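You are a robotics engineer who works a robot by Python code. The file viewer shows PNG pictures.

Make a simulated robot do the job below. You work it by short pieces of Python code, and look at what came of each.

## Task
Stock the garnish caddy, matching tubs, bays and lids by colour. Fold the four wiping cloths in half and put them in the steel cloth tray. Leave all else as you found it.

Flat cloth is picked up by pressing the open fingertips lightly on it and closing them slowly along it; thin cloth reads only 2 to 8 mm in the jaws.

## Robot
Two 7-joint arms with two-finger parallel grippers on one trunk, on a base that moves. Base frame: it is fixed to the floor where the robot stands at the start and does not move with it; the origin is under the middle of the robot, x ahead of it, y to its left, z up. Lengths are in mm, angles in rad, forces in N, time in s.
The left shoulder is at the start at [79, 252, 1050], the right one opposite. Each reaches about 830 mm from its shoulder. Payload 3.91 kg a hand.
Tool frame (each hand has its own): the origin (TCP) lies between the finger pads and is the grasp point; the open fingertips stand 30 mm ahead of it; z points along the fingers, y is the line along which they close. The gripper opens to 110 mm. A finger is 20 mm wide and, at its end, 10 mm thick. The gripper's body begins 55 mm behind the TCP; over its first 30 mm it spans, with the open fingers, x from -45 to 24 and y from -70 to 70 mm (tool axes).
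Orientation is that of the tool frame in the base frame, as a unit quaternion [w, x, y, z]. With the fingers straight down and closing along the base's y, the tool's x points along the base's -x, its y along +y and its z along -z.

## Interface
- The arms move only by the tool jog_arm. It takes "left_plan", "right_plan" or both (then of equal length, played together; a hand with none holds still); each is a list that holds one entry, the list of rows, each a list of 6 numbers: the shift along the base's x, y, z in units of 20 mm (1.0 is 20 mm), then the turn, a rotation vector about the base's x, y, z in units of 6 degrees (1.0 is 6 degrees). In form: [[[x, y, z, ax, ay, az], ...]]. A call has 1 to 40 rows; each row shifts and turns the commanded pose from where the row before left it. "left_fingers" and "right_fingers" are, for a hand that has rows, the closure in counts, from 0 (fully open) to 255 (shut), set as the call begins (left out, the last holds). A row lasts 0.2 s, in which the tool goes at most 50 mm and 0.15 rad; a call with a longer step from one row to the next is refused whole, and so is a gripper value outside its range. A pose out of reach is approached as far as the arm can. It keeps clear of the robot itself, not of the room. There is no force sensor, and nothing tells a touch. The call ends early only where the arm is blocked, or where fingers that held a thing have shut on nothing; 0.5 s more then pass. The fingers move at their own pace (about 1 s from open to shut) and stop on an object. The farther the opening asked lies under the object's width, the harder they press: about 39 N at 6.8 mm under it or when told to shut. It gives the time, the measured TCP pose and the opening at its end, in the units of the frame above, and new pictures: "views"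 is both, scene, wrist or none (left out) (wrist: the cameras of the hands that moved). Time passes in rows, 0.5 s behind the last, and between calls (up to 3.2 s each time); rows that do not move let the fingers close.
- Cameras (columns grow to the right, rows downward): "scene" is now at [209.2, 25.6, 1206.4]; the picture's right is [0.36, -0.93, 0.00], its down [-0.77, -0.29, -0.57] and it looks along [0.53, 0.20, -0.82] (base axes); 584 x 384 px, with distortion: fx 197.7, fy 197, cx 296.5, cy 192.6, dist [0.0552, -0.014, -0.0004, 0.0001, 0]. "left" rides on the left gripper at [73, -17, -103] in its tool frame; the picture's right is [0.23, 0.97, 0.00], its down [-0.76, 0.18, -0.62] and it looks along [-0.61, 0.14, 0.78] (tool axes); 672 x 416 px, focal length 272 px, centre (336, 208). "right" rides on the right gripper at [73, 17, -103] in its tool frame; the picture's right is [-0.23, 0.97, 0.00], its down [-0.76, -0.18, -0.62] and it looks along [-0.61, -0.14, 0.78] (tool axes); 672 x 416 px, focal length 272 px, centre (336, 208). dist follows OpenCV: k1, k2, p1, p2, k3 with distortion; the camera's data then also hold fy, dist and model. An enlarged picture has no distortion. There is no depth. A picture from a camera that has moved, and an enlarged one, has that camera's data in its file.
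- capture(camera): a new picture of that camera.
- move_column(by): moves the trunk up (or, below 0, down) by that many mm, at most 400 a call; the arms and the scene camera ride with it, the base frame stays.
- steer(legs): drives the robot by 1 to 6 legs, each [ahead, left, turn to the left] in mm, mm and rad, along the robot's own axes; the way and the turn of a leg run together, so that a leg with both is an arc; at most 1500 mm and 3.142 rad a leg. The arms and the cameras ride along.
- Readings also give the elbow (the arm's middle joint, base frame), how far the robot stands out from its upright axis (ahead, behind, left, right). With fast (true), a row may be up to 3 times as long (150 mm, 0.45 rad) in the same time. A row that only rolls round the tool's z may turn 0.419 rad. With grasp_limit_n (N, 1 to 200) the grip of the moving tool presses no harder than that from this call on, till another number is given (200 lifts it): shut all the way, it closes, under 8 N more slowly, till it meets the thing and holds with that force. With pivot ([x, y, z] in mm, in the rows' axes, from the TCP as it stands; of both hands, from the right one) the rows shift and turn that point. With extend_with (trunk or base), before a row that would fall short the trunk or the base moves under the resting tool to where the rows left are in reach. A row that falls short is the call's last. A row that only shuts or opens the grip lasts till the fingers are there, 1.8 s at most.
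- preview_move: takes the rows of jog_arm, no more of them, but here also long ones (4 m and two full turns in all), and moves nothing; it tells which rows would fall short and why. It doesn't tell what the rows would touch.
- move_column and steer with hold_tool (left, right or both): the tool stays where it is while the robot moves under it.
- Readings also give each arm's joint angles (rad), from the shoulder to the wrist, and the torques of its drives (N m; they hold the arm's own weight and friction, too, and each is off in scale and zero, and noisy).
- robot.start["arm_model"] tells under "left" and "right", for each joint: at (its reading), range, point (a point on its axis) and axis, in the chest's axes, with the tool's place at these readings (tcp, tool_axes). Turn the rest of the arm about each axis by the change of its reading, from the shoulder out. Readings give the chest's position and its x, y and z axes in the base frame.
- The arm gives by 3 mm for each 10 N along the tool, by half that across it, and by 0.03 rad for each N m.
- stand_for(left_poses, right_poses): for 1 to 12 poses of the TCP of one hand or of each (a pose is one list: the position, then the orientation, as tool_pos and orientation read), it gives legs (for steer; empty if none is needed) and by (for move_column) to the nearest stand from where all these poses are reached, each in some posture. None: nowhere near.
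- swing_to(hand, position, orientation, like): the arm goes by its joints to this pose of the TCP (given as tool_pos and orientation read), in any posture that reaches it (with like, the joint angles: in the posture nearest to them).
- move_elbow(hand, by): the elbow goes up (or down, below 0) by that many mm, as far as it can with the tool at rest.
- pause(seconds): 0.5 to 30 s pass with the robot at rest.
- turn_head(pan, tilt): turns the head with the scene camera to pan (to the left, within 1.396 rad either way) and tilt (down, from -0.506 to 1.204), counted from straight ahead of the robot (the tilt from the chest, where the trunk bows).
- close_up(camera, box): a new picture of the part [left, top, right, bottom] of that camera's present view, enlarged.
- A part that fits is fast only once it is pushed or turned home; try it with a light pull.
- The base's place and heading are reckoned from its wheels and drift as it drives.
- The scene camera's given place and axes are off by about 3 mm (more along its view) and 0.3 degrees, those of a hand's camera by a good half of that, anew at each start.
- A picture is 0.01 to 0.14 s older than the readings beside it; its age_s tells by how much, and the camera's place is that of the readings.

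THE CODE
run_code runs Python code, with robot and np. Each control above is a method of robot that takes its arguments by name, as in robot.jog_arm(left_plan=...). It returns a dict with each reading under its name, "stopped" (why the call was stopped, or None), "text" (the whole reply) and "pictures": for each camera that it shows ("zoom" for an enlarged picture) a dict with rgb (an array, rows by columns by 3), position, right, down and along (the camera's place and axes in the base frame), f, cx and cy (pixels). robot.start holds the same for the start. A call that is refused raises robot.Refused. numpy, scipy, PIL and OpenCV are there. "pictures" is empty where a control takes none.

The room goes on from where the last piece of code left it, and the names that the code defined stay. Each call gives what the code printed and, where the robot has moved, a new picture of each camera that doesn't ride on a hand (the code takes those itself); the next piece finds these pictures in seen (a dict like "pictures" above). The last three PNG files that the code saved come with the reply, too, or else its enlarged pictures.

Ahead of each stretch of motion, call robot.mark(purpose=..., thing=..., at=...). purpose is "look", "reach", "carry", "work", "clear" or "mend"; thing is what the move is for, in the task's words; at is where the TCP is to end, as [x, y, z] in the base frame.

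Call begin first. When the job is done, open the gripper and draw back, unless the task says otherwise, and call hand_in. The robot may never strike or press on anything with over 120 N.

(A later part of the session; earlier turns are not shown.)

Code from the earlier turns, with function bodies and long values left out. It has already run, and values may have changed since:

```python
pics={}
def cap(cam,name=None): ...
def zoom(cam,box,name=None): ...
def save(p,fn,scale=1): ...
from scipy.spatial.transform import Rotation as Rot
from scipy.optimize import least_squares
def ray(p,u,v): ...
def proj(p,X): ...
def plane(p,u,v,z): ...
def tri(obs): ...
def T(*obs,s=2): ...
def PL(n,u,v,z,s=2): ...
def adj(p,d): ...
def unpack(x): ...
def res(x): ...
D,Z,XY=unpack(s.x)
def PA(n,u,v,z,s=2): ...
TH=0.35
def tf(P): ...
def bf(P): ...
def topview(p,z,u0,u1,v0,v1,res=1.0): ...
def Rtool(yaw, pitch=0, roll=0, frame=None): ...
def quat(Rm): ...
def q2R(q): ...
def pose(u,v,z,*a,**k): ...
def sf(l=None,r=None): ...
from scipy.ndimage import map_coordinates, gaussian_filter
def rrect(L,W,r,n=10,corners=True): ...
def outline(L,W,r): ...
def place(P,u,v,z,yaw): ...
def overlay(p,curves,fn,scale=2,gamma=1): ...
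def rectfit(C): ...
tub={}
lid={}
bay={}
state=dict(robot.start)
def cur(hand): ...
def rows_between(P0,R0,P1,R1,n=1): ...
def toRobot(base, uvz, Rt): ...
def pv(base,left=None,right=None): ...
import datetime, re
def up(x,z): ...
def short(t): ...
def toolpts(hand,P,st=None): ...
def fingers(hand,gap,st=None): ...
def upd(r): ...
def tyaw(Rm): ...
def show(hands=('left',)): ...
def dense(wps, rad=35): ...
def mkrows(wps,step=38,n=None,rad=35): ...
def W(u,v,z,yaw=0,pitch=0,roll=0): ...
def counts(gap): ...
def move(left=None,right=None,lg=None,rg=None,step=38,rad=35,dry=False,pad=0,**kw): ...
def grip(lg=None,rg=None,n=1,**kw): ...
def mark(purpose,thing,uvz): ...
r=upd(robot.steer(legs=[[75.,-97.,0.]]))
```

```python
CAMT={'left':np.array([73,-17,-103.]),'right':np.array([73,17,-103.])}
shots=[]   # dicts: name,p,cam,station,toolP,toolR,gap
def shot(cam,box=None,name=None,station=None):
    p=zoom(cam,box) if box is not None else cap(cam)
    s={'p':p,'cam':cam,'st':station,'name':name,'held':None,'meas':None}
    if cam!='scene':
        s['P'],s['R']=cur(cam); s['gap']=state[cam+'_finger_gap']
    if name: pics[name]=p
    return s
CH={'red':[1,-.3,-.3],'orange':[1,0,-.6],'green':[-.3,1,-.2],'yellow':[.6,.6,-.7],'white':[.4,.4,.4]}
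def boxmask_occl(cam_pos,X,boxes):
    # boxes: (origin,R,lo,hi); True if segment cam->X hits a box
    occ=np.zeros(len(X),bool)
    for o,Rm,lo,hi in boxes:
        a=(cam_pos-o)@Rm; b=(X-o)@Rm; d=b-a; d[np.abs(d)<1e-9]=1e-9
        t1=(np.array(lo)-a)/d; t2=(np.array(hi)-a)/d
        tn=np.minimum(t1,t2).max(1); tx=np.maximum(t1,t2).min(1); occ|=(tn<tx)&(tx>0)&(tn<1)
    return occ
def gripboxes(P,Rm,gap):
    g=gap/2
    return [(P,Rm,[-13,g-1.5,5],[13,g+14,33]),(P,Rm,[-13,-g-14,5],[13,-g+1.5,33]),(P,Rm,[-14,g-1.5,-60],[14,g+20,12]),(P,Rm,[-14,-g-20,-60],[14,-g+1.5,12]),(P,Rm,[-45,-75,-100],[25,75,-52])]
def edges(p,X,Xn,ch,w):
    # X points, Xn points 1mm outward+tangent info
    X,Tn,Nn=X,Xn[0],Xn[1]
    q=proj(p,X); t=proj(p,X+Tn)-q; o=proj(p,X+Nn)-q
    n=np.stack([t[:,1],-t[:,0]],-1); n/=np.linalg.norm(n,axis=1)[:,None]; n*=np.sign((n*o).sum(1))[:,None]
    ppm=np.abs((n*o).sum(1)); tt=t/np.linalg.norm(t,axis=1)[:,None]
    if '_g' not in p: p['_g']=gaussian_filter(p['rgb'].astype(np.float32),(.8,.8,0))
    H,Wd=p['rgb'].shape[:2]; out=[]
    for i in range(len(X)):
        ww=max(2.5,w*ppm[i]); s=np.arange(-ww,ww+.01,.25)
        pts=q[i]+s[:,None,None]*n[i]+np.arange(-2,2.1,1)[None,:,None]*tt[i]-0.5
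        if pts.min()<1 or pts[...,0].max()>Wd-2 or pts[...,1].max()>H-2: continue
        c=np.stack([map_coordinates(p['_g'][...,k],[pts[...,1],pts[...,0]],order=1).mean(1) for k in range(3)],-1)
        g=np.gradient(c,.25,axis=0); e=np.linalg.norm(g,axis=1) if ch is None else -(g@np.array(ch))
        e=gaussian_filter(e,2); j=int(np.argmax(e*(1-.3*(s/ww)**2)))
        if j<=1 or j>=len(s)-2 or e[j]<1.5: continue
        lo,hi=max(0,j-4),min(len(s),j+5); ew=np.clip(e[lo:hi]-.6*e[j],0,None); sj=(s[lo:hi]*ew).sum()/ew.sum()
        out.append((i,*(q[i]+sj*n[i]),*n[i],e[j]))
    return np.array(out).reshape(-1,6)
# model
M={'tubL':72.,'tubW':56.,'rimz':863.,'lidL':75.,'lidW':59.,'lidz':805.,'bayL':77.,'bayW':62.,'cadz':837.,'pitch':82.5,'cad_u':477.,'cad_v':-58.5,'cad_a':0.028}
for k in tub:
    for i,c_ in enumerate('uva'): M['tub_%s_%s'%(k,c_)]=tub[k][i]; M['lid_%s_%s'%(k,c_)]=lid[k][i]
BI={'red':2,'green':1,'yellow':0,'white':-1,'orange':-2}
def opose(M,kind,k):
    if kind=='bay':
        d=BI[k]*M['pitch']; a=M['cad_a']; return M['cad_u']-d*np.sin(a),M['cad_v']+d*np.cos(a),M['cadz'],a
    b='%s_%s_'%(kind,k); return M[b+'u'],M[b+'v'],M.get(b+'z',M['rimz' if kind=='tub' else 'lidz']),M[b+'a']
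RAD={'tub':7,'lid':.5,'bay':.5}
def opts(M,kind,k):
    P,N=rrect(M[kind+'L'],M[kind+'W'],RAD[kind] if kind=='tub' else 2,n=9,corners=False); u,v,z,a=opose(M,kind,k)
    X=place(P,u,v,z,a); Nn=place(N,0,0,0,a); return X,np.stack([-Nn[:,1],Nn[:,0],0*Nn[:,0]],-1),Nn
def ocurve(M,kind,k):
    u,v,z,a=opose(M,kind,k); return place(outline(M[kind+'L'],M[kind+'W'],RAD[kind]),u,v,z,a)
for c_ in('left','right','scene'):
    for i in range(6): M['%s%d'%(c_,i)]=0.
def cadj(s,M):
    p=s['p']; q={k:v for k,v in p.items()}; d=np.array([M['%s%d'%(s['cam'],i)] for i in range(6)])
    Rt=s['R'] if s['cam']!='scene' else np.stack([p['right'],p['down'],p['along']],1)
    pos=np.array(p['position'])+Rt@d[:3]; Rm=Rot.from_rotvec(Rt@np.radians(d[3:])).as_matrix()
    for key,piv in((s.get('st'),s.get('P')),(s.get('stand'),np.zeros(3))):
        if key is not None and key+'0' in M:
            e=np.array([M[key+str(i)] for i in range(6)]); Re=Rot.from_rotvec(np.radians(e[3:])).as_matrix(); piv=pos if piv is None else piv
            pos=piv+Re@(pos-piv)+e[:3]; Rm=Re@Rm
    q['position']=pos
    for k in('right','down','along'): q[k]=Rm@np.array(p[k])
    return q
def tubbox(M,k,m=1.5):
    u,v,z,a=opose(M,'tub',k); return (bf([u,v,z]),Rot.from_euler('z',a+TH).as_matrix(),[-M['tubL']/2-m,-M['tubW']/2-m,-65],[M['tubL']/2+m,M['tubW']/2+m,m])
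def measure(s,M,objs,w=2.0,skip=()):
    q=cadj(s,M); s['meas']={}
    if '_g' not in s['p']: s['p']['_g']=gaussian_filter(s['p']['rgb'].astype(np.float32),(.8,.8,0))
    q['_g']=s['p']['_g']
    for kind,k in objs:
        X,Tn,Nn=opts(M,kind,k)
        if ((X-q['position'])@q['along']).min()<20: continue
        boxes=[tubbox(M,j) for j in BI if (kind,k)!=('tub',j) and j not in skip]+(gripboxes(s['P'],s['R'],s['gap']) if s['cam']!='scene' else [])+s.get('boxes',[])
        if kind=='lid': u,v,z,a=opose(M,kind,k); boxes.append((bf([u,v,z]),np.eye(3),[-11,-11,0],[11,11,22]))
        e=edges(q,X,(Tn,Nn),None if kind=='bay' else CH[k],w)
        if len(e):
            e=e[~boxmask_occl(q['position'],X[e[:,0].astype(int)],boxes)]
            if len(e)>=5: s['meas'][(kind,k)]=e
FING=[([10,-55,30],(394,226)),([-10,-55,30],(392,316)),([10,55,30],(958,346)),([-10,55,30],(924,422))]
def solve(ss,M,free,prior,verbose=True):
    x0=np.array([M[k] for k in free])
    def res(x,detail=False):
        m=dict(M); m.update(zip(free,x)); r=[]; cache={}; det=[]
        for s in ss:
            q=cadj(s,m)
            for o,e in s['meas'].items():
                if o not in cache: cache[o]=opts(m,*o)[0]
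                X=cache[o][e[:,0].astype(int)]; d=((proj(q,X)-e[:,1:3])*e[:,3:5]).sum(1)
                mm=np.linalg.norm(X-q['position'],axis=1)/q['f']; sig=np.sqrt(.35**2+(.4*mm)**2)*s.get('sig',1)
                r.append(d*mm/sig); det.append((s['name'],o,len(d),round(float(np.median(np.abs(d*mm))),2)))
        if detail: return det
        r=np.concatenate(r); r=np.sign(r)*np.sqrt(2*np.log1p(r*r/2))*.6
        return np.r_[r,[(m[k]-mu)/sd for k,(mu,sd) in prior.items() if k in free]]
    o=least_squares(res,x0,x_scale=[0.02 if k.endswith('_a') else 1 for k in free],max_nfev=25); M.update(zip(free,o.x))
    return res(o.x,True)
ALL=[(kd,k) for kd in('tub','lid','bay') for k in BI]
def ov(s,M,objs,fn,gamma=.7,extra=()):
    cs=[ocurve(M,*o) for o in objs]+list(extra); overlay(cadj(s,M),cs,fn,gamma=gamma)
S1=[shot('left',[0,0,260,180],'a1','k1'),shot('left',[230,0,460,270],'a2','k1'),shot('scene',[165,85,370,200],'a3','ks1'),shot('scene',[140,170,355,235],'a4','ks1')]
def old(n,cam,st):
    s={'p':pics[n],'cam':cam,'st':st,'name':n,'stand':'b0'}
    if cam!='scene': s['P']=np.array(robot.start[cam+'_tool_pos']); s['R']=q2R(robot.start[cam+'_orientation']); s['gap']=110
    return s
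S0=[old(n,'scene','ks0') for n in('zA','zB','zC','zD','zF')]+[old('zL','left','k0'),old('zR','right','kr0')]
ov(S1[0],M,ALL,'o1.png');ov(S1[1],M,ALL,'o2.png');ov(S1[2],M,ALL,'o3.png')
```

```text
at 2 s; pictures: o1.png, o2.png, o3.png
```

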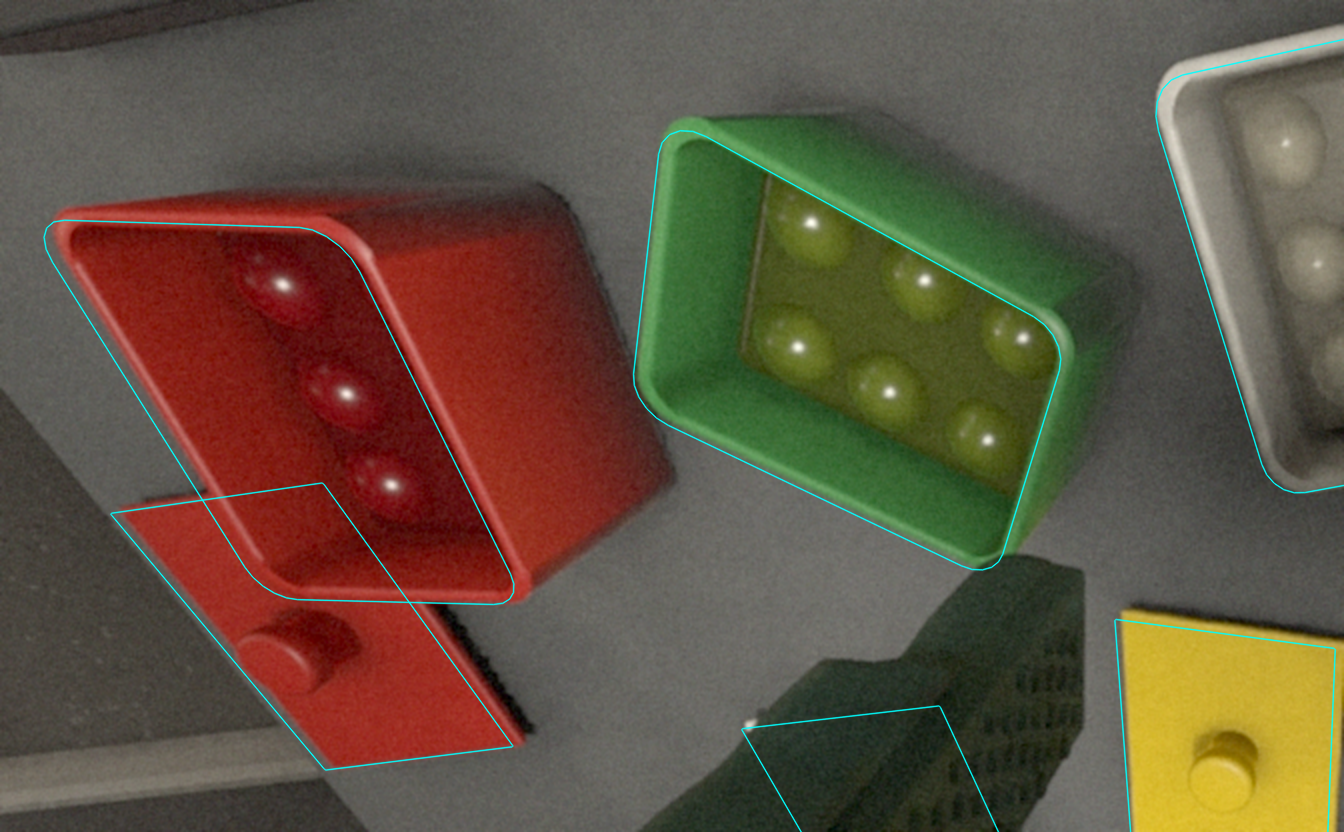

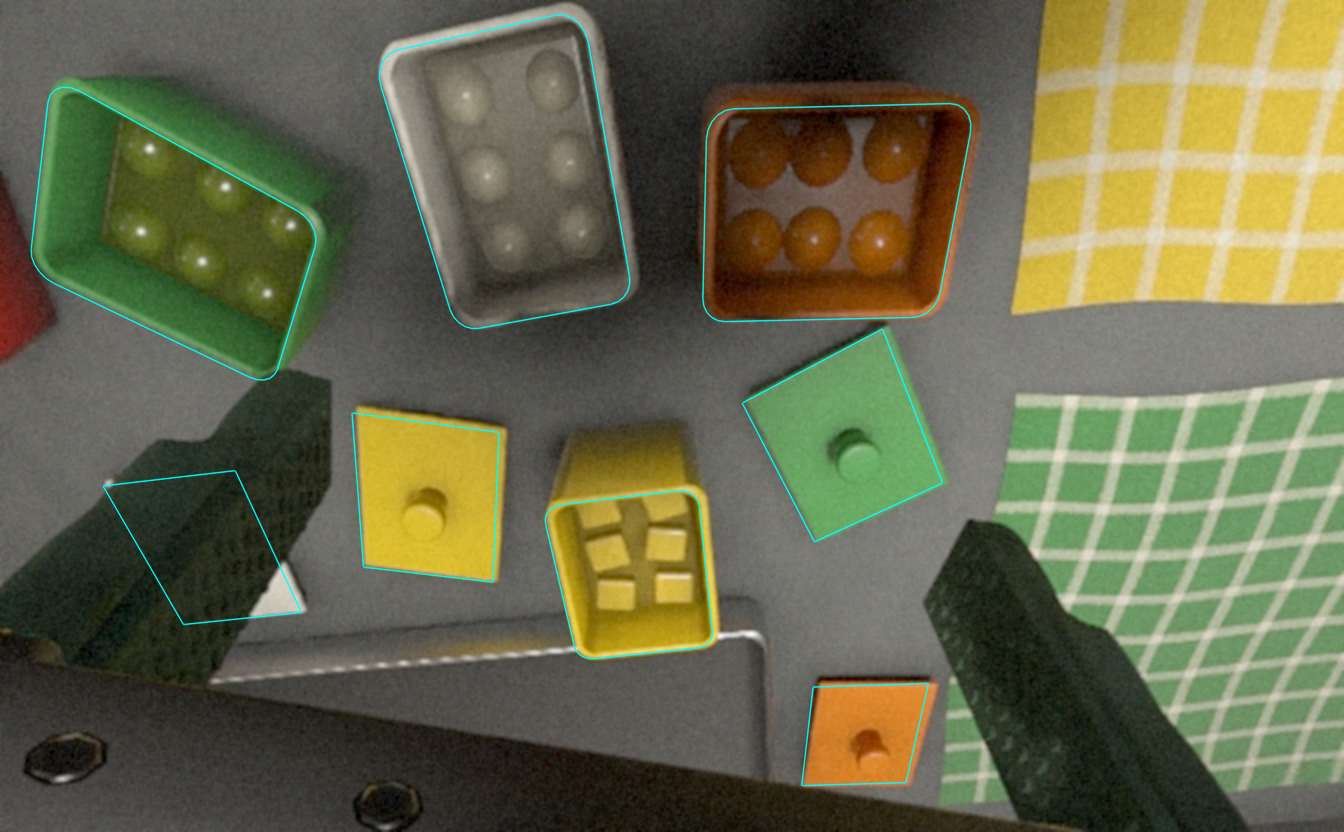

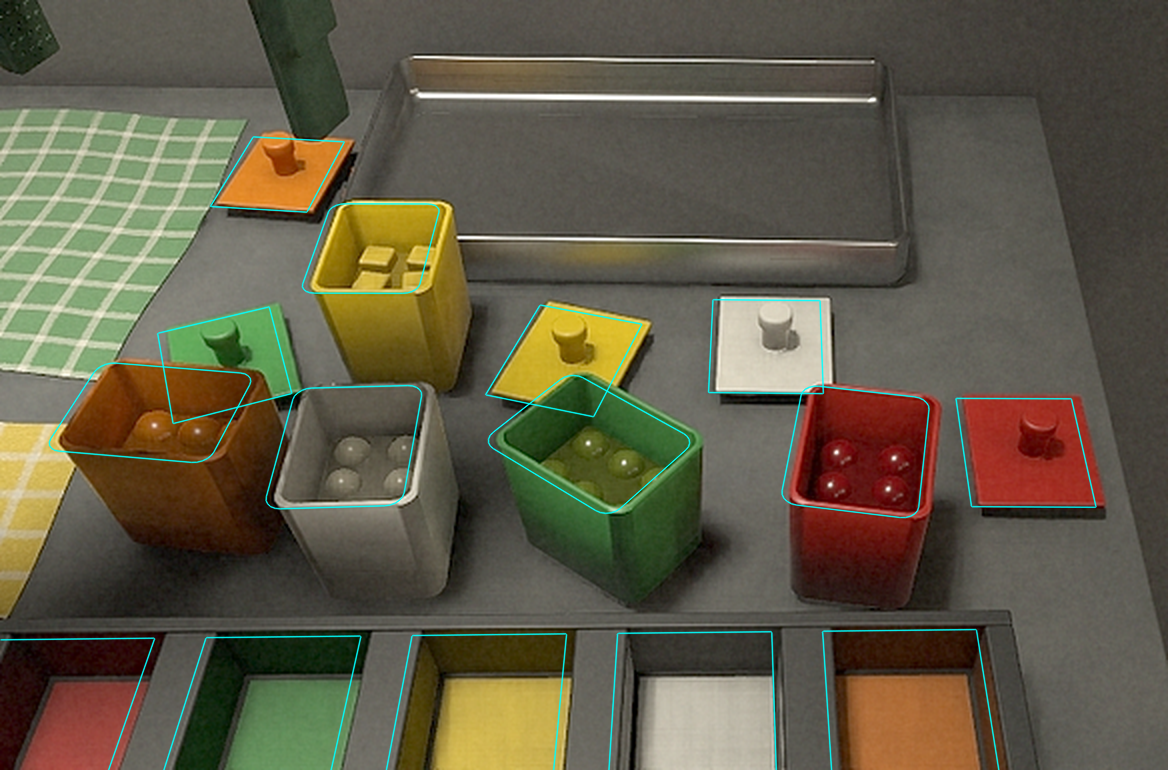

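```python
p=pics['s0']; Rs_=np.stack([p['right'],p['down'],p['along']],1)
for c_,key,Rt in(('scene','S',Rs_),('left','L',S0[5]['R']),('right','R',S0[6]['R'])):
    d=np.r_[Rt.T@D[key][:3],Rt.T@D[key][3:]]
    for i in range(6): M[c_+str(i)]=d[i]
prior={}
def addst(key,sp,sr):
    sp=np.broadcast_to(sp,3); sr=np.broadcast_to(sr,3)
    for i in range(6): M.setdefault(key+str(i),0.); prior[key+str(i)]=(0,sp[i] if i<3 else sr[i-3])
    return [key+str(i) for i in range(6)]
fcam=addst('scene',[2.5,2.5,4],.3)+addst('left',2,.18)+addst('right',2,.18)
fst=addst('b0',[2,2,.1],[.02,.02,.2])+addst('k1',1.,.15)+addst('kr0',3,.25)+addst('ks1',1,.1)
S0[5]['st']='k1'
for s in S0[:5]: s['st']='ks1'
dims=['tubL','tubW','rimz','lidL','lidW','lidz','bayL','bayW','cadz','pitch','cad_u','cad_v','cad_a']
fobj=[k for k in M if k.startswith(('tub_','lid_'))]
prior['tubL']=(73,2);prior['tubW']=(57,2)
SS=S0+S1
for w in(3.5,2,1.5):
    for s in SS: measure(s,M,ALL,w)
    det=solve(SS,M,fcam+fst+dims+fobj,prior)
print([d for d in det if d[3]>.45])
def pm(keys): print({k:round(float(M[k]),3 if k.endswith('_a') else 2) for k in keys})
pm(dims);pm(fcam);pm(fst);pm(fobj)
ov(S1[0],M,ALL,'o1.png');ov(S1[1],M,ALL,'o2.png');ov(S1[3],M,ALL,'o3.png')
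```

```text
[]
{'tubL': 73.88, 'tubW': 57.66, 'rimz': 864.1, 'lidL': 76.11, 'lidW': 59.78, 'lidz': 807.73, 'bayL': 77.63, 'bayW': 62.09, 'cadz': 838.87, 'pitch': 81.99, 'cad_u': 476.99, 'cad_v': -59.2, 'cad_a': 0.03}
{'scene0': -1.24, 'scene1': 0.8, 'scene2': 0.06, 'scene3': 0.03, 'scene4': -0.21, 'scene5': -0.23, 'left0': -0.64, 'left1': -1.05, 'left2': -0.48, 'left3': 0.2, 'left4': 0.04, 'left5': -0.0, 'right0': -0.02, 'right1': 0.46, 'right2': 0.18, 'right3': -0.12, 'right4': 0.04, 'right5': 0.08}
{'b00': 0.86, 'b01': -1.28, 'b02': 0.01, 'b03': 0.0, 'b04': -0.01, 'b05': 0.01, 'k10': 0.16, 'k11': -0.26, 'k12': 0.12, 'k13': -0.13, 'k14': 0.04, 'k15': 0.01, 'kr00': 0.05, 'kr01': 1.02, 'kr02': -0.41, 'kr03': 0.22, 'kr04': 0.08, 'kr05': -0.16, 'ks10': -0.17, 'ks11': 0.15, 'ks12': -0.08, 'ks13': 0.01, 'ks14': -0.0, 'ks15': 0.03}
{'tub_orange_u': 613.36, 'lid_orange_u': 883.54, 'tub_orange_v': 97.1, 'lid_orange_v': 130.12, 'tub_orange_a': 1.465, 'lid_orange_a': -0.108, 'tub_white_u': 594.03, 'lid_white_u': 730.32, 'tub_white_v': 8.78, 'lid_white_v': -167.76, 'tub_white_a': 0.057, 'lid_white_a': 0.0, 'tub_yellow_u': 730.58, 'lid_yellow_u': 717.67, 'tub_yellow_v': 25.41, 'lid_yellow_v': -62.41, 'tub_yellow_a': 0.007, 'lid_yellow_a': -0.278, 'tub_green_u': 598.08, 'lid_green_u': 711.94, 'tub_green_v': -93.29, 'lid_green_v': 115.81, 'tub_green_a': 0.936, 'lid_green_a': 0.393, 'tub_red_u': 595.06, 'lid_red_u': 654.35, 'tub_red_v': -206.49, 'lid_red_v': -294.05, 'tub_red_a': -0.144, 'lid_red_a': 0.017}
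at 2 s; pictures: o1.png, o2.png, o3.png
```

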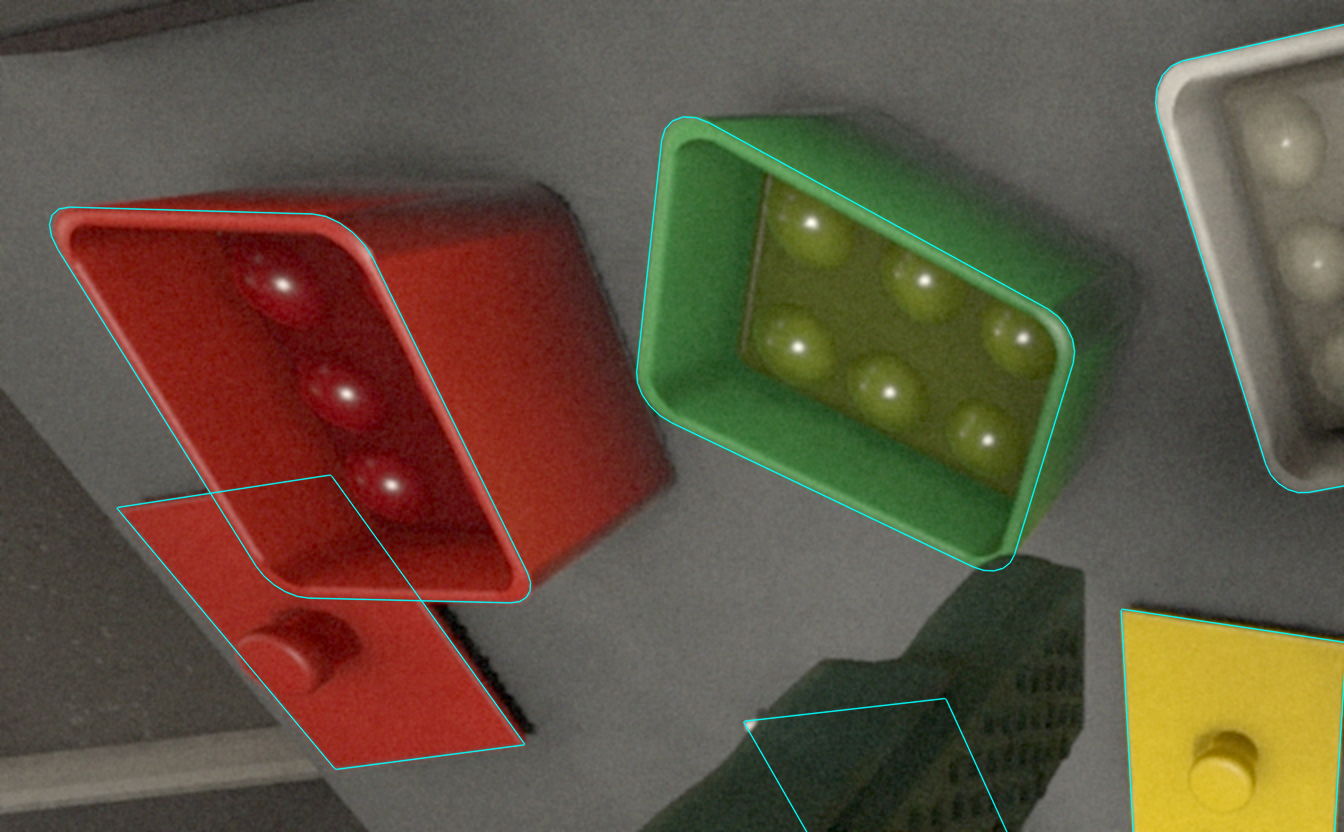

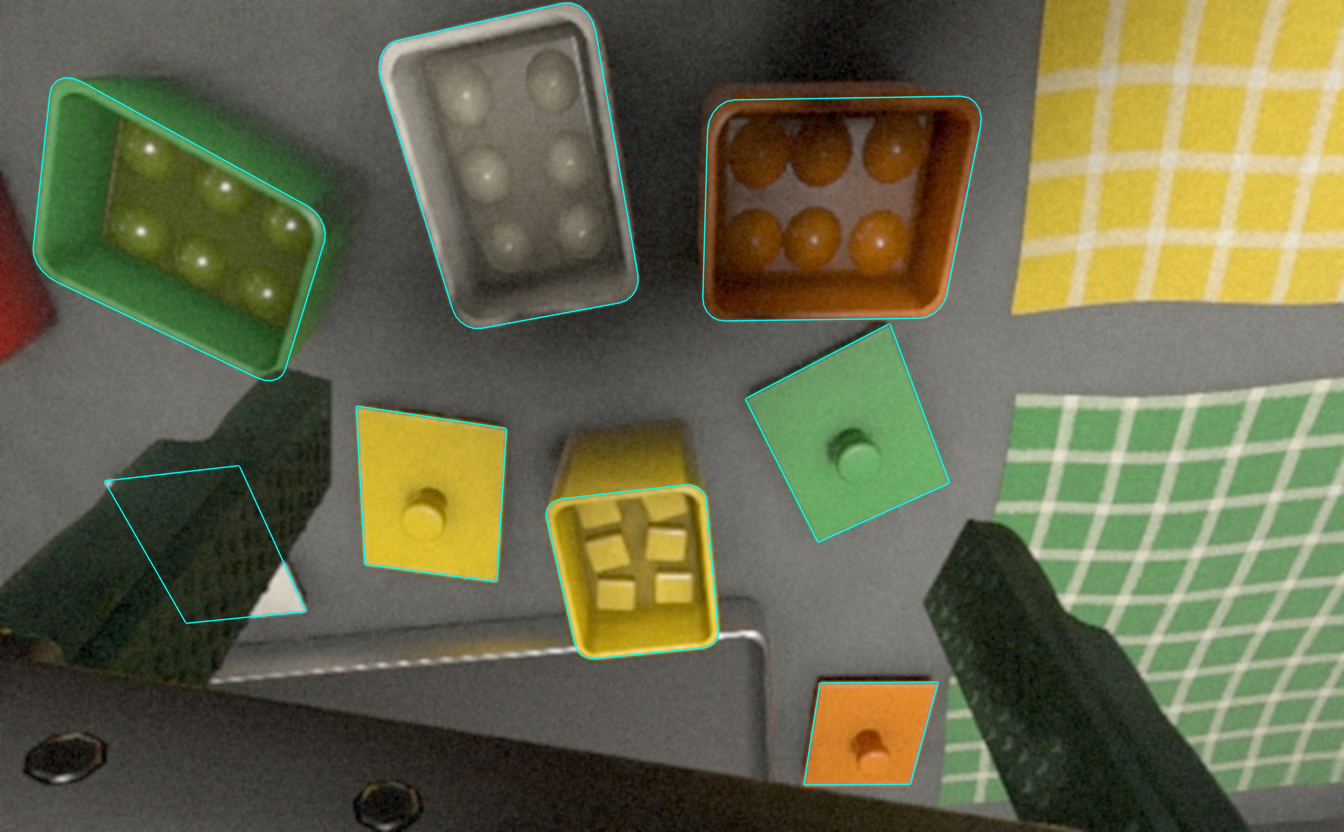

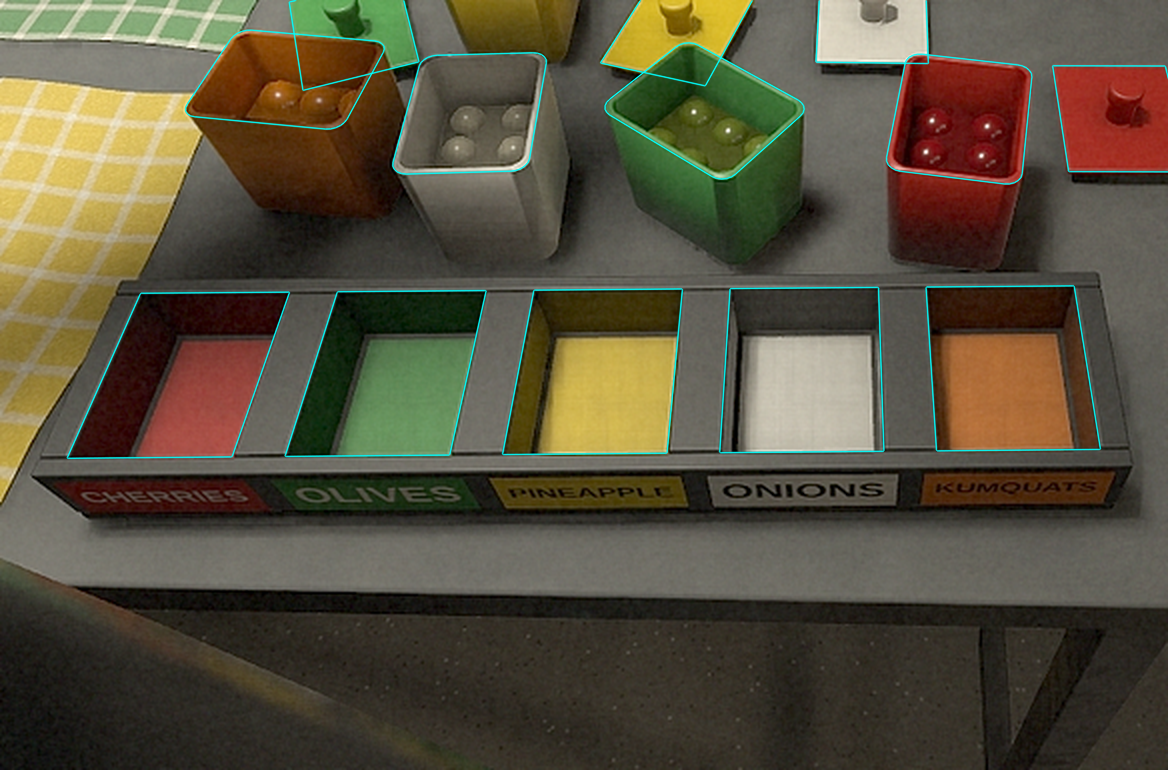

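```python
u,v,z,a=opose(M,'tub','orange'); a-=np.pi
mark('reach','orange tub',[u,v,z+4])
r=move(left=[W(u,v,z+50,a)],lg=80)
S2=[shot('left',[150,0,560,260],'b1','k2'),shot('left',None,'b2','k2')]
fst+=addst('k2',1.2,.15)
ov(S2[0],M,ALL,'o1.png',extra=fingers('left',80));ov(S2[1],M,ALL,'o2.png')
```

```text
left t=4.6 uvz [613.6  97.4 913.7] rotvec [-0.002, 0.003, -1.683] gap 79.9 elbow [ 422.  338. 1088.] j [ 2.5   1.25 -1.83  1.91  1.7  -1.61 -0.69]
at 5 s; pictures: scene, o1.png, o2.png
```

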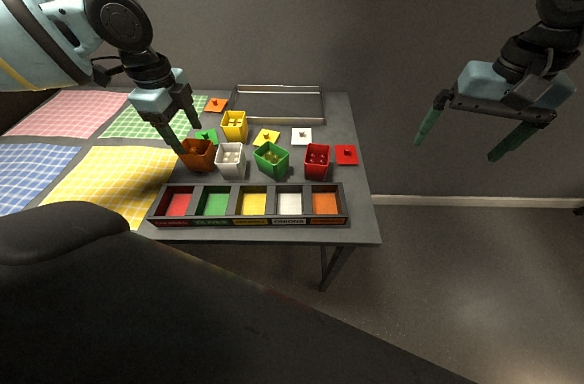

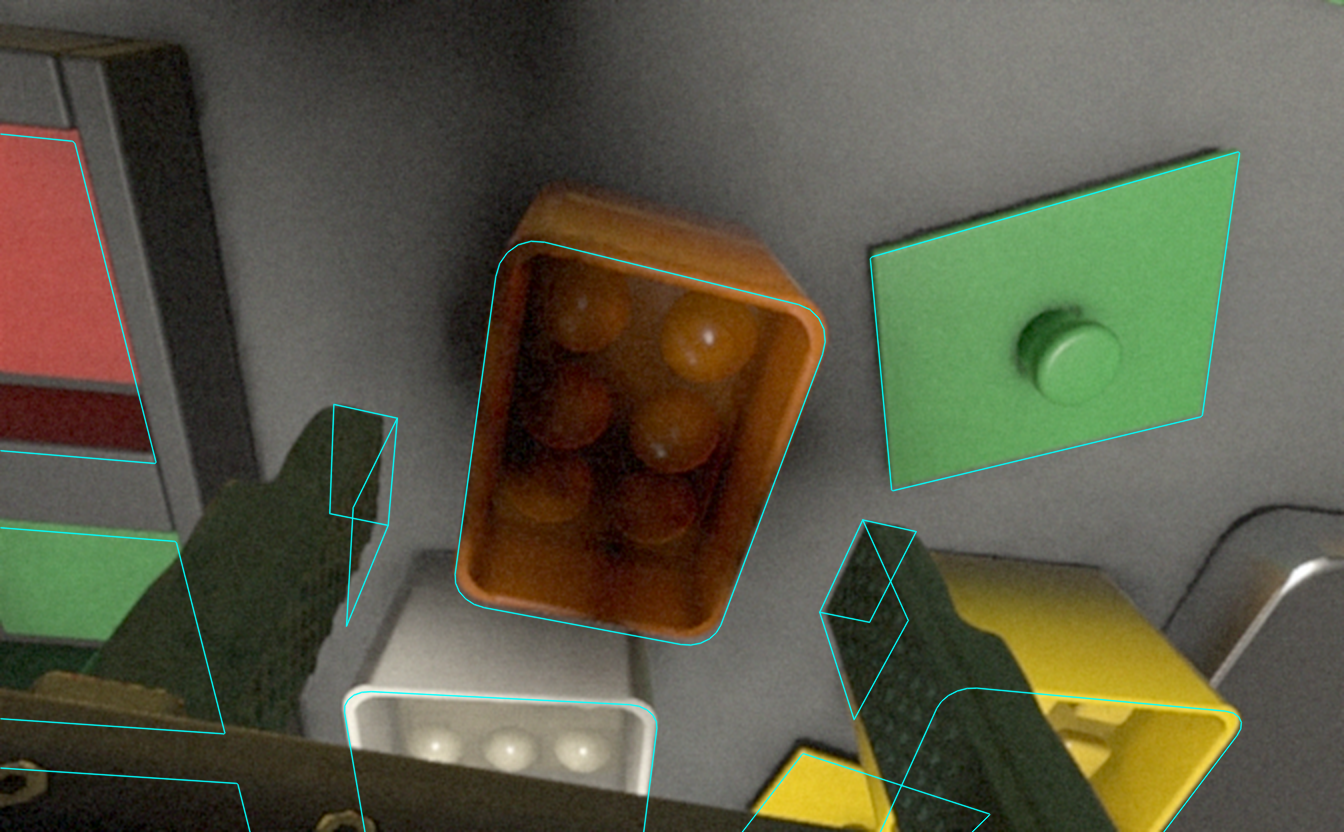

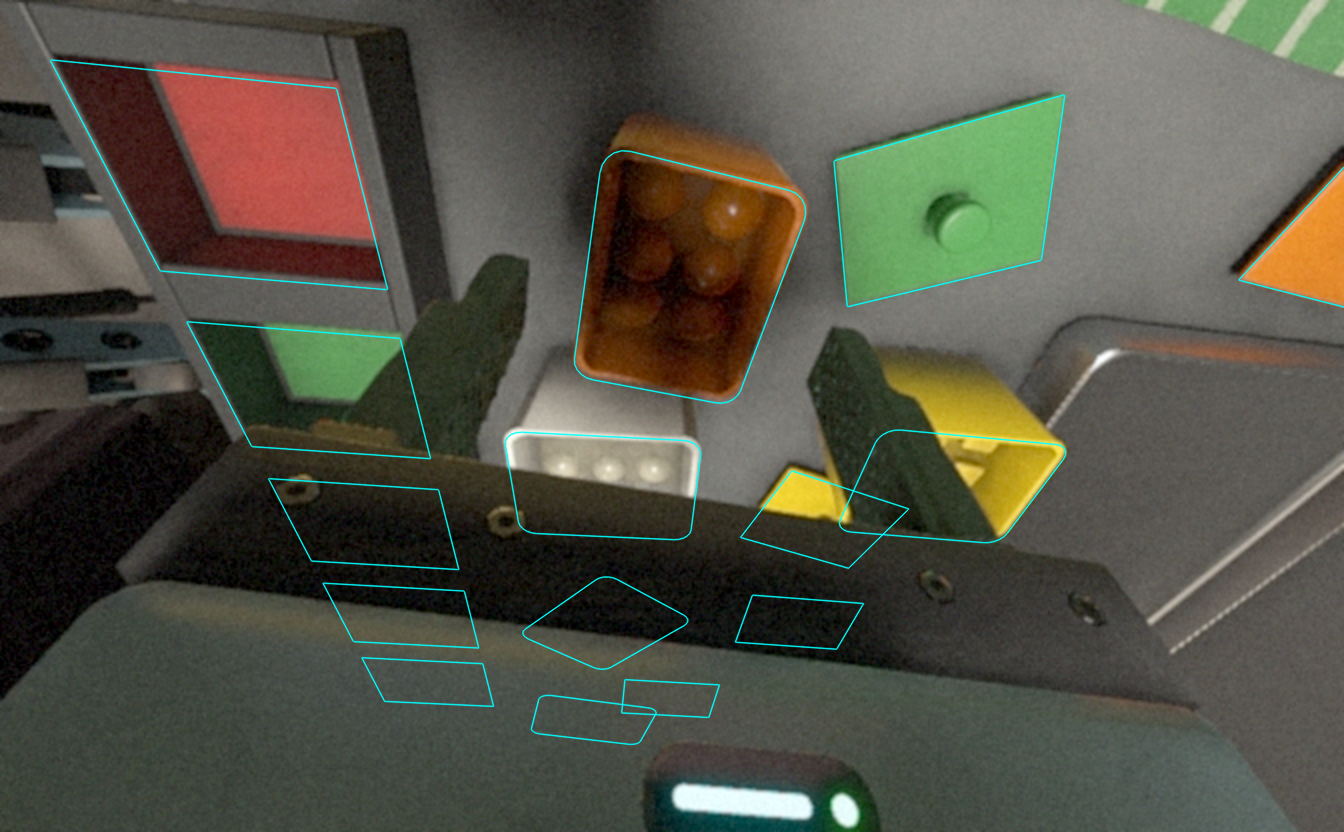

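```python
SS=S0+S1+S2
for w in(2.5,1.5):
    for s in S2: measure(s,M,ALL,w)
    det=solve(SS,M,fcam+fst+dims+fobj,prior)
print([d for d in det if d[3]>.4])
pm(dims);pm(fcam[:12]);pm(fst);print(np.round(opose(M,'tub','orange'),3))
def TS(*obs): 
    X,e=tri([(cadj(s,M),u/2,v/2) for s,u,v in obs]); return tf(X).round(1),e
zC,zD,zRs=S0[2],S0[3],S0[6]
print('floor',TS((zD,889,268),(zRs,459,248)))
print('floor red far-left',TS((zC,243,281),(S1[3],180,340)))
print('floor red near-right?',[tf(plane(cadj(S2[1],M),218/2,230/2,z)).round(1) for z in(804,806,808,810)], 'far right',[tf(plane(cadj(S1[3],M),271/2,339/2,z)).round(1) for z in(804,806,808,810)])
print('red floor far-left',[tf(plane(cadj(zC,M),243/2,281/2,z)).round(1) for z in(804,806,808,810)])
print('cloth',TS((S0[0],153,449),(S1[1],1013,313)),TS((S0[0],157,380),(S1[1],1017,395)))
print('knob',TS((S0[0],353,294),(S1[1],857,463),(S2[0],1078,362)))
```

```text
[('a4', ('tub', 'orange'), 32, 0.46)]
{'tubL': 73.97, 'tubW': 57.75, 'rimz': 863.6, 'lidL': 76.14, 'lidW': 59.89, 'lidz': 807.17, 'bayL': 77.81, 'bayW': 62.16, 'cadz': 838.13, 'pitch': 82.17, 'cad_u': 477.32, 'cad_v': -58.91, 'cad_a': 0.029}
{'scene0': -1.51, 'scene1': 1.0, 'scene2': -0.05, 'scene3': 0.04, 'scene4': -0.19, 'scene5': -0.2, 'left0': -0.89, 'left1': -0.79, 'left2': -0.58, 'left3': 0.18, 'left4': 0.02, 'left5': -0.04}
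{'b00': 0.8, 'b01': -1.02, 'b02': 0.0, 'b03': 0.0, 'b04': -0.01, 'b05': 0.01, 'k10': 0.16, 'k11': -0.21, 'k12': -0.12, 'k13': -0.14, 'k14': 0.05, 'k15': -0.07, 'kr00': 0.17, 'kr01': 0.78, 'kr02': -0.53, 'kr03': 0.22, 'kr04': 0.09, 'kr05': -0.17, 'ks10': -0.21, 'ks11': 0.18, 'ks12': -0.09, 'ks13': 0.01, 'ks14': -0.0, 'ks15': 0.03, 'k20': 0.04, 'k21': -0.08, 'k22': 0.38, 'k23': -0.02, 'k24': -0.03, 'k25': 0.1}
[613.9   97.43 863.6    1.47]
floor (array([ 518.2, -249.3,  808.5]), [0.7, 0.7])
floor red far-left (array([505.6, 133. , 810.3]), [0.3, 0.3])
floor red near-right? [array([432.3,  73.2, 804. ]), array([433.9,  74.1, 806. ]), array([435.4,  75. , 808. ]), array([437. ,  75.9, 810. ])] far right [array([511.4,  97.8, 804. ]), array([510.1,  96.5, 806. ]), array([508.7,  95.2, 808. ]), array([507.4,  93.9, 810. ])]
red floor far-left [array([509.9, 135.8, 804. ]), array([508.4, 134.9, 806. ]), array([506.9, 133.9, 808. ]), array([505.4, 133. , 810. ])]
cloth (array([670.2, 177.2, 799.7]), [0.1, 0.1]) (array([703.8, 183.8, 799.2]), [0.2, 0.2])
knob (array([713.1, 115.9, 825.3]), [0.7, 0.8, 0.8])
at 5 s; pictures: none, as the robot has not moved
```

```python
u,v,z,a=opose(M,'tub','orange'); a-=np.pi
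r=move(left=[W(u,v,z+4,a)],step=22)
r=grip(lg=0,grasp_limit_n=15)
def inhand(kind,k,box=[150,20,520,280],name='h',w=2.5,zfix=None,plot=True):
    # fit the held thing's outline in the left camera; returns pose in the told tool frame
    s=shot('left',box,name,None); m=dict(M); b='%s_%s_'%(kind,k)
    if zfix is not None: m[b+'z']=zfix
    return s,m
s=shot('left',[150,20,520,280],'h1',None); m=dict(M); m['tub_orange_z']=M['rimz']
for w in(2.5,1.5):
    measure(s,m,[('tub','orange')],w); det=solve([s],m,['tub_orange_'+c for c in'uvza'],{'tub_orange_z':(M['rimz'],.7)})
print(det,np.round(opose(m,'tub','orange'),3))
ov(s,m,[('tub','orange'),('lid','green'),('bay','red')],'o1.png',extra=fingers('left',state['left_finger_gap']))
```

```text
left t=5.9 uvz [614.1  97.8 867.7] rotvec [0.004, -0.001, -1.671] gap 79.9 elbow [ 422.  339. 1079.] j [ 2.44  1.26 -1.89  1.92  1.63 -1.5  -0.67]
left t=7.4 uvz [613.8  97.7 867.8] rotvec [0.006, -0.003, -1.671] gap 57.6 elbow [ 422.  339. 1078.] j [ 2.44  1.26 -1.89  1.92  1.63 -1.5  -0.67]
[('h1', ('tub', 'orange'), 12, 0.04)] [613.37  97.92 863.77   1.47]
at 7 s; pictures: scene, o1.png
```

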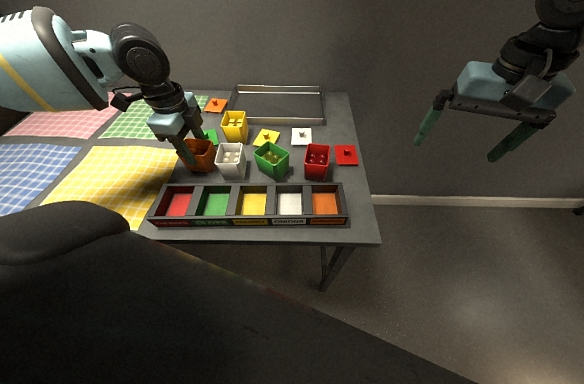

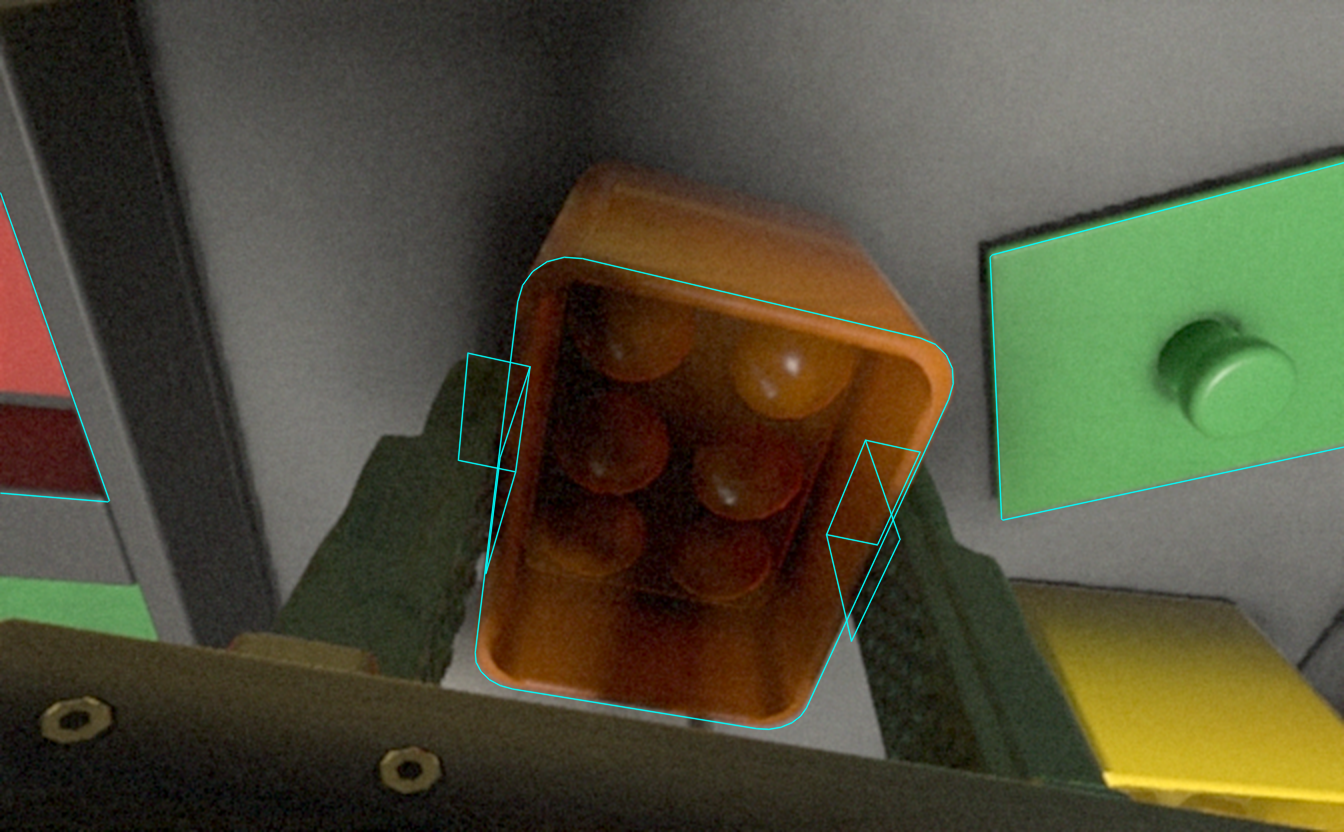

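```python
def holdrel(m,kind,k):
    u,v,z,a=opose(m,kind,k); P,Rm=cur('left'); Ro=Rot.from_euler('z',a+TH).as_matrix()
    if (Rm.T@Ro)[0,0]>0: Ro=Ro@np.diag([-1,-1,1.])
    return Rm.T@(bf([u,v,z])-P), Rm.T@Ro
def toolfor(rel,u,v,z,a):
    Rt=Rot.from_euler('z',a+TH).as_matrix()@rel[1].T
    return bf([u,v,z])-Rt@rel[0],Rt
def heldnow(rel):
    P,Rm=cur('left'); Ro=Rot.from_euler('z',-TH).as_matrix()@Rm@rel[1]
    return tf(P+Rm@rel[0]),Rot.from_matrix(Ro).as_rotvec()
rel=holdrel(m,'tub','orange'); print(rel[0])
TUBH=65.5
def carry_tub(k,lift=85):
    u,v,z,a=opose(M,'bay',k); P,Rm=cur('left'); hz=M['cadz']+10+TUBH
    mark('carry',k+' tub',[u,v,878]); tgt=toolfor(rel,u,v,hz,a)
    zt=P[2]+lift
    return move(left=[(np.r_[P[:2],zt],Rm),(np.r_[tgt[0][:2],zt],tgt[1]),tgt],rad=22,step=34)
def heldcurves(rel,kind):
    c,w=heldnow(rel); Rr=Rot.from_rotvec(w).as_matrix(); o=outline(M[kind+'L'],M[kind+'W'],RAD[kind]); out=[]
    for dz in((0,-TUBH) if kind=='tub' else (0,)): out.append(bf(c+np.c_[o,np.full(len(o),dz)]@Rr.T))
    return out
def heldbox(rel,kind):
    P,Rm=cur('left'); a,b=M[kind+'L']/2+1.2,M[kind+'W']/2+1.2
    return (P+Rm@rel[0],Rm@rel[1],[-a,-b,-TUBH-1 if kind=='tub' else -9],[a,b,1])
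nst=[10]
def look(objs,boxes=([150,0,520,230],None),held=None,skip=(),free=(),w=(3,1.5),pr={}):
    # station offset of the left hand against the model, from its camera
    nst[0]+=1; key='k%d_'%nst[0]; ks=addst(key,[2.5,2.5,1.5],.2); ss=[]
    for i,b in enumerate(boxes):
        s=shot('left',b,'%s%d'%(key,i),key)
        if held: s['boxes']=[heldbox(rel,held)]
        ss.append(s)
    for w_ in w:
        for s in ss: measure(s,M,objs,w_,skip)
        det=solve(ss,M,ks+list(free),{**prior,**pr})
    e=np.array([M[k] for k in ks]); print(det); print('hand truly off by (uvz)',tf(e[:3]).round(2),'deg',tf(e[3:]).round(2))
    return ss,e
def corr(tgt,e,piv=None):
    # told pose that brings the true pose to tgt
    Re=Rot.from_rotvec(np.radians(e[3:])).as_matrix(); piv=cur('left')[0] if piv is None else piv
    return piv+Re.T@(tgt[0]-e[:3]-piv),Re.T@tgt[1]
r=carry_tub('orange')
BAYS=[('bay',k) for k in BI]
ss,e=look(BAYS+[('tub','red'),('tub','green'),('lid','red')],held='tub',skip=('orange',))
print(heldnow(rel),np.round(opose(M,'bay','orange'),3))
Mx=dict(M)
ov(ss[0],M,BAYS,'o1.png',extra=heldcurves(rel,'tub'));ov(ss[1],M,ALL,'o2.png')
```

```text
[ 0.21 -0.47  4.02]
left t=12.1 uvz [ 482.1 -222.9  918.1] rotvec [-0.0, -0.002, 0.024] gap 57.6 elbow [ 508.   77. 1172.] j [ 2.56  0.37 -1.87  1.87  1.91 -1.33  1.78]
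[('k11_0', ('bay', 'yellow'), 13, 0.35), ('k11_0', ('bay', 'white'), 18, 0.32), ('k11_0', ('bay', 'orange'), 8, 0.47), ('k11_1', ('bay', 'red'), 9, 0.24), ('k11_1', ('bay', 'green'), 28, 0.28), ('k11_1', ('bay', 'yellow'), 36, 0.19), ('k11_1', ('bay', 'white'), 18, 0.27), ('k11_1', ('bay', 'orange'), 9, 0.51)]
hand truly off by (uvz) [-1.73 -0.74 -1.  ] deg [0.13 0.07 0.11]
(array([ 481.89, -223.4 ,  914.08]), array([-0.01, -0.  ,  0.03])) [ 482.17 -223.17  838.12    0.03]
at 12 s; pictures: scene, o1.png, o2.png
```

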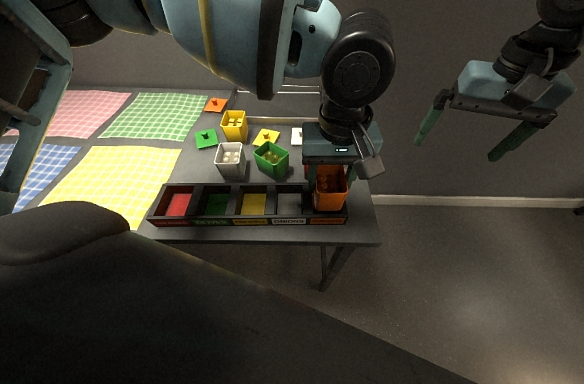

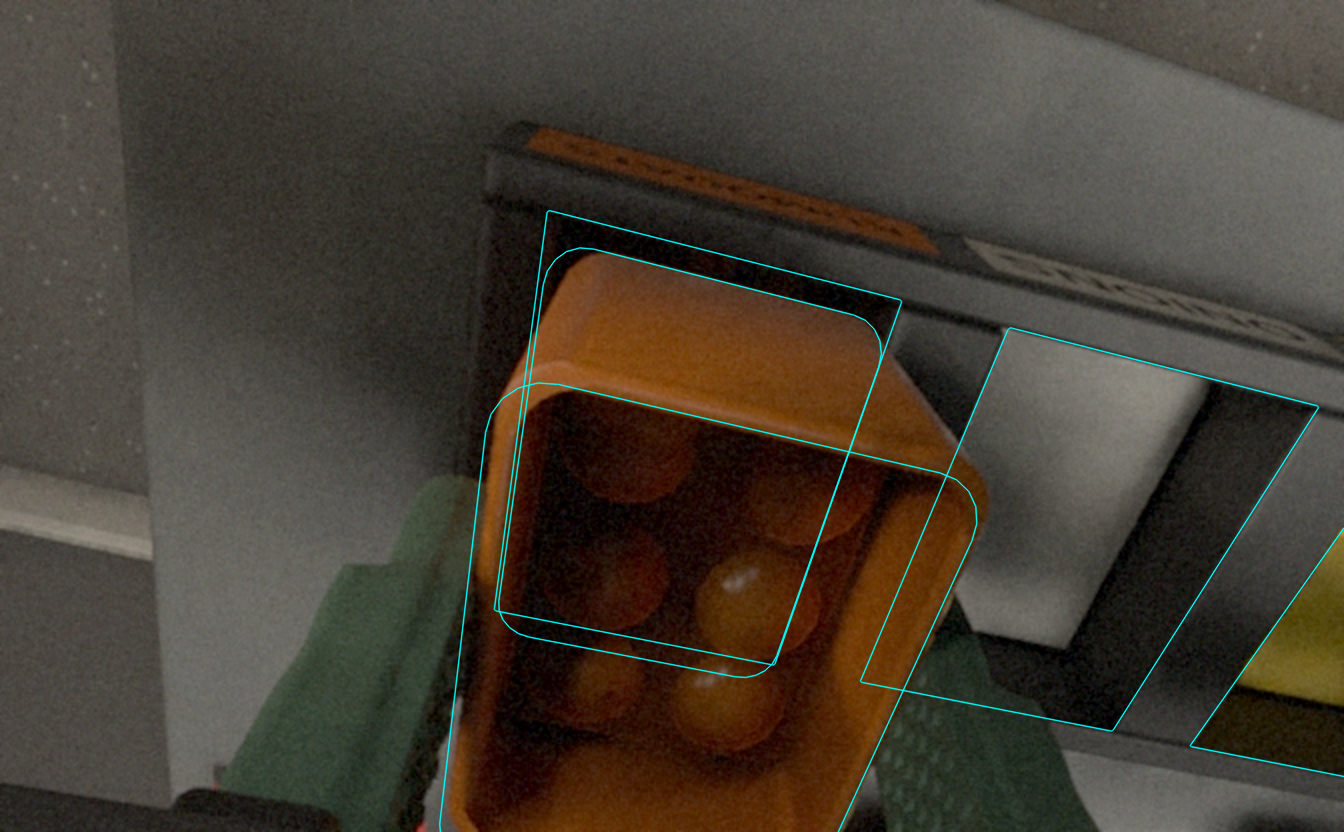

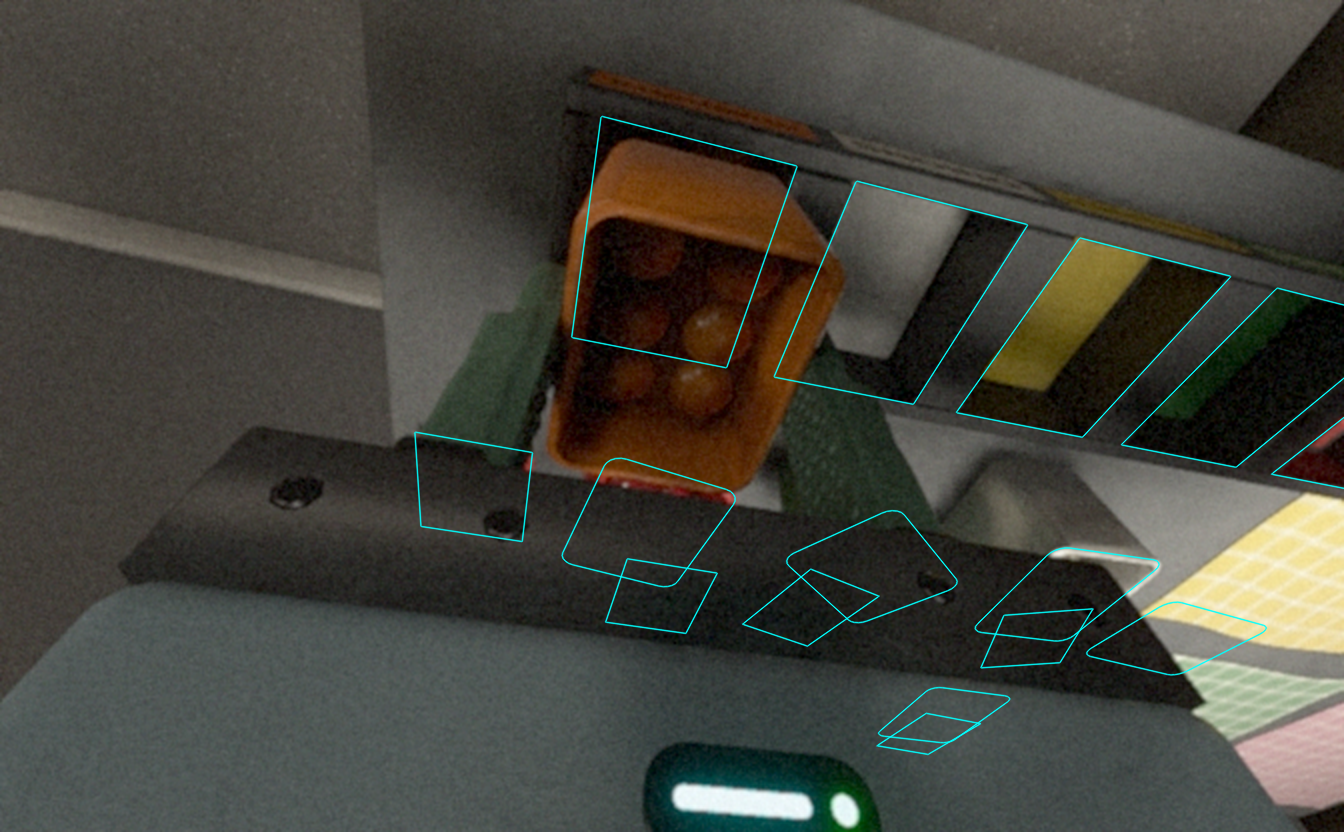

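```python
def applye(X,e,piv=None):
    piv=cur('left')[0] if piv is None else piv
    return piv+(np.array(X)-piv)@Rot.from_rotvec(np.radians(e[3:])).as_matrix().T+e[:3]
RIMB=874.0
def insert(k,e):
    u,v,z,a=opose(M,'bay',k)
    t1=corr(toolfor(rel,u,v,M['cadz']+TUBH+3,a),e); t2=corr(toolfor(rel,u,v,RIMB,a),e)
    r=move(left=[t1,t2],step=7,rad=3); print('aim',tf(t2[0]).round(1),'left over',tf(cur('left')[0]-t2[0]).round(1),state['left_joint torques']); return r
print(state['left_joint torques'])
r=insert('orange',e)
ss2,e2=look(BAYS,held='tub',skip=('orange',))
ov(ss2[0],M,BAYS,'o1.png',extra=[applye(c,e2) for c in heldcurves(rel,'tub')[:1]],gamma=.55)
```

```text
[17.4, 1.76, 7.72, -3.2, -0.11, 0.29, -0.16]
left t=13.9 uvz [ 484.3 -221.3  878.6] rotvec [-0.0, -0.002, 0.032] gap 57.6 elbow [ 516.   74. 1151.] j [ 2.5   0.36 -1.92  1.88  1.83 -1.27  1.81]
aim [ 484.2 -222.1  879. ] left over [ 0.1  0.8 -0.4] [18.2, 1.58, 8.06, -2.73, -0.04, 0.25, -0.1]
[('k12_0', ('bay', 'white'), 15, 0.41), ('k12_0', ('bay', 'orange'), 9, 0.2), ('k12_1', ('bay', 'green'), 18, 0.75), ('k12_1', ('bay', 'yellow'), 36, 0.26), ('k12_1', ('bay', 'white'), 22, 0.29), ('k12_1', ('bay', 'orange'), 9, 0.17)]
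hand truly off by (uvz) [-1.43 -0.52  0.18] deg [0.05 0.02 0.19]
at 14 s; pictures: scene, o1.png
```

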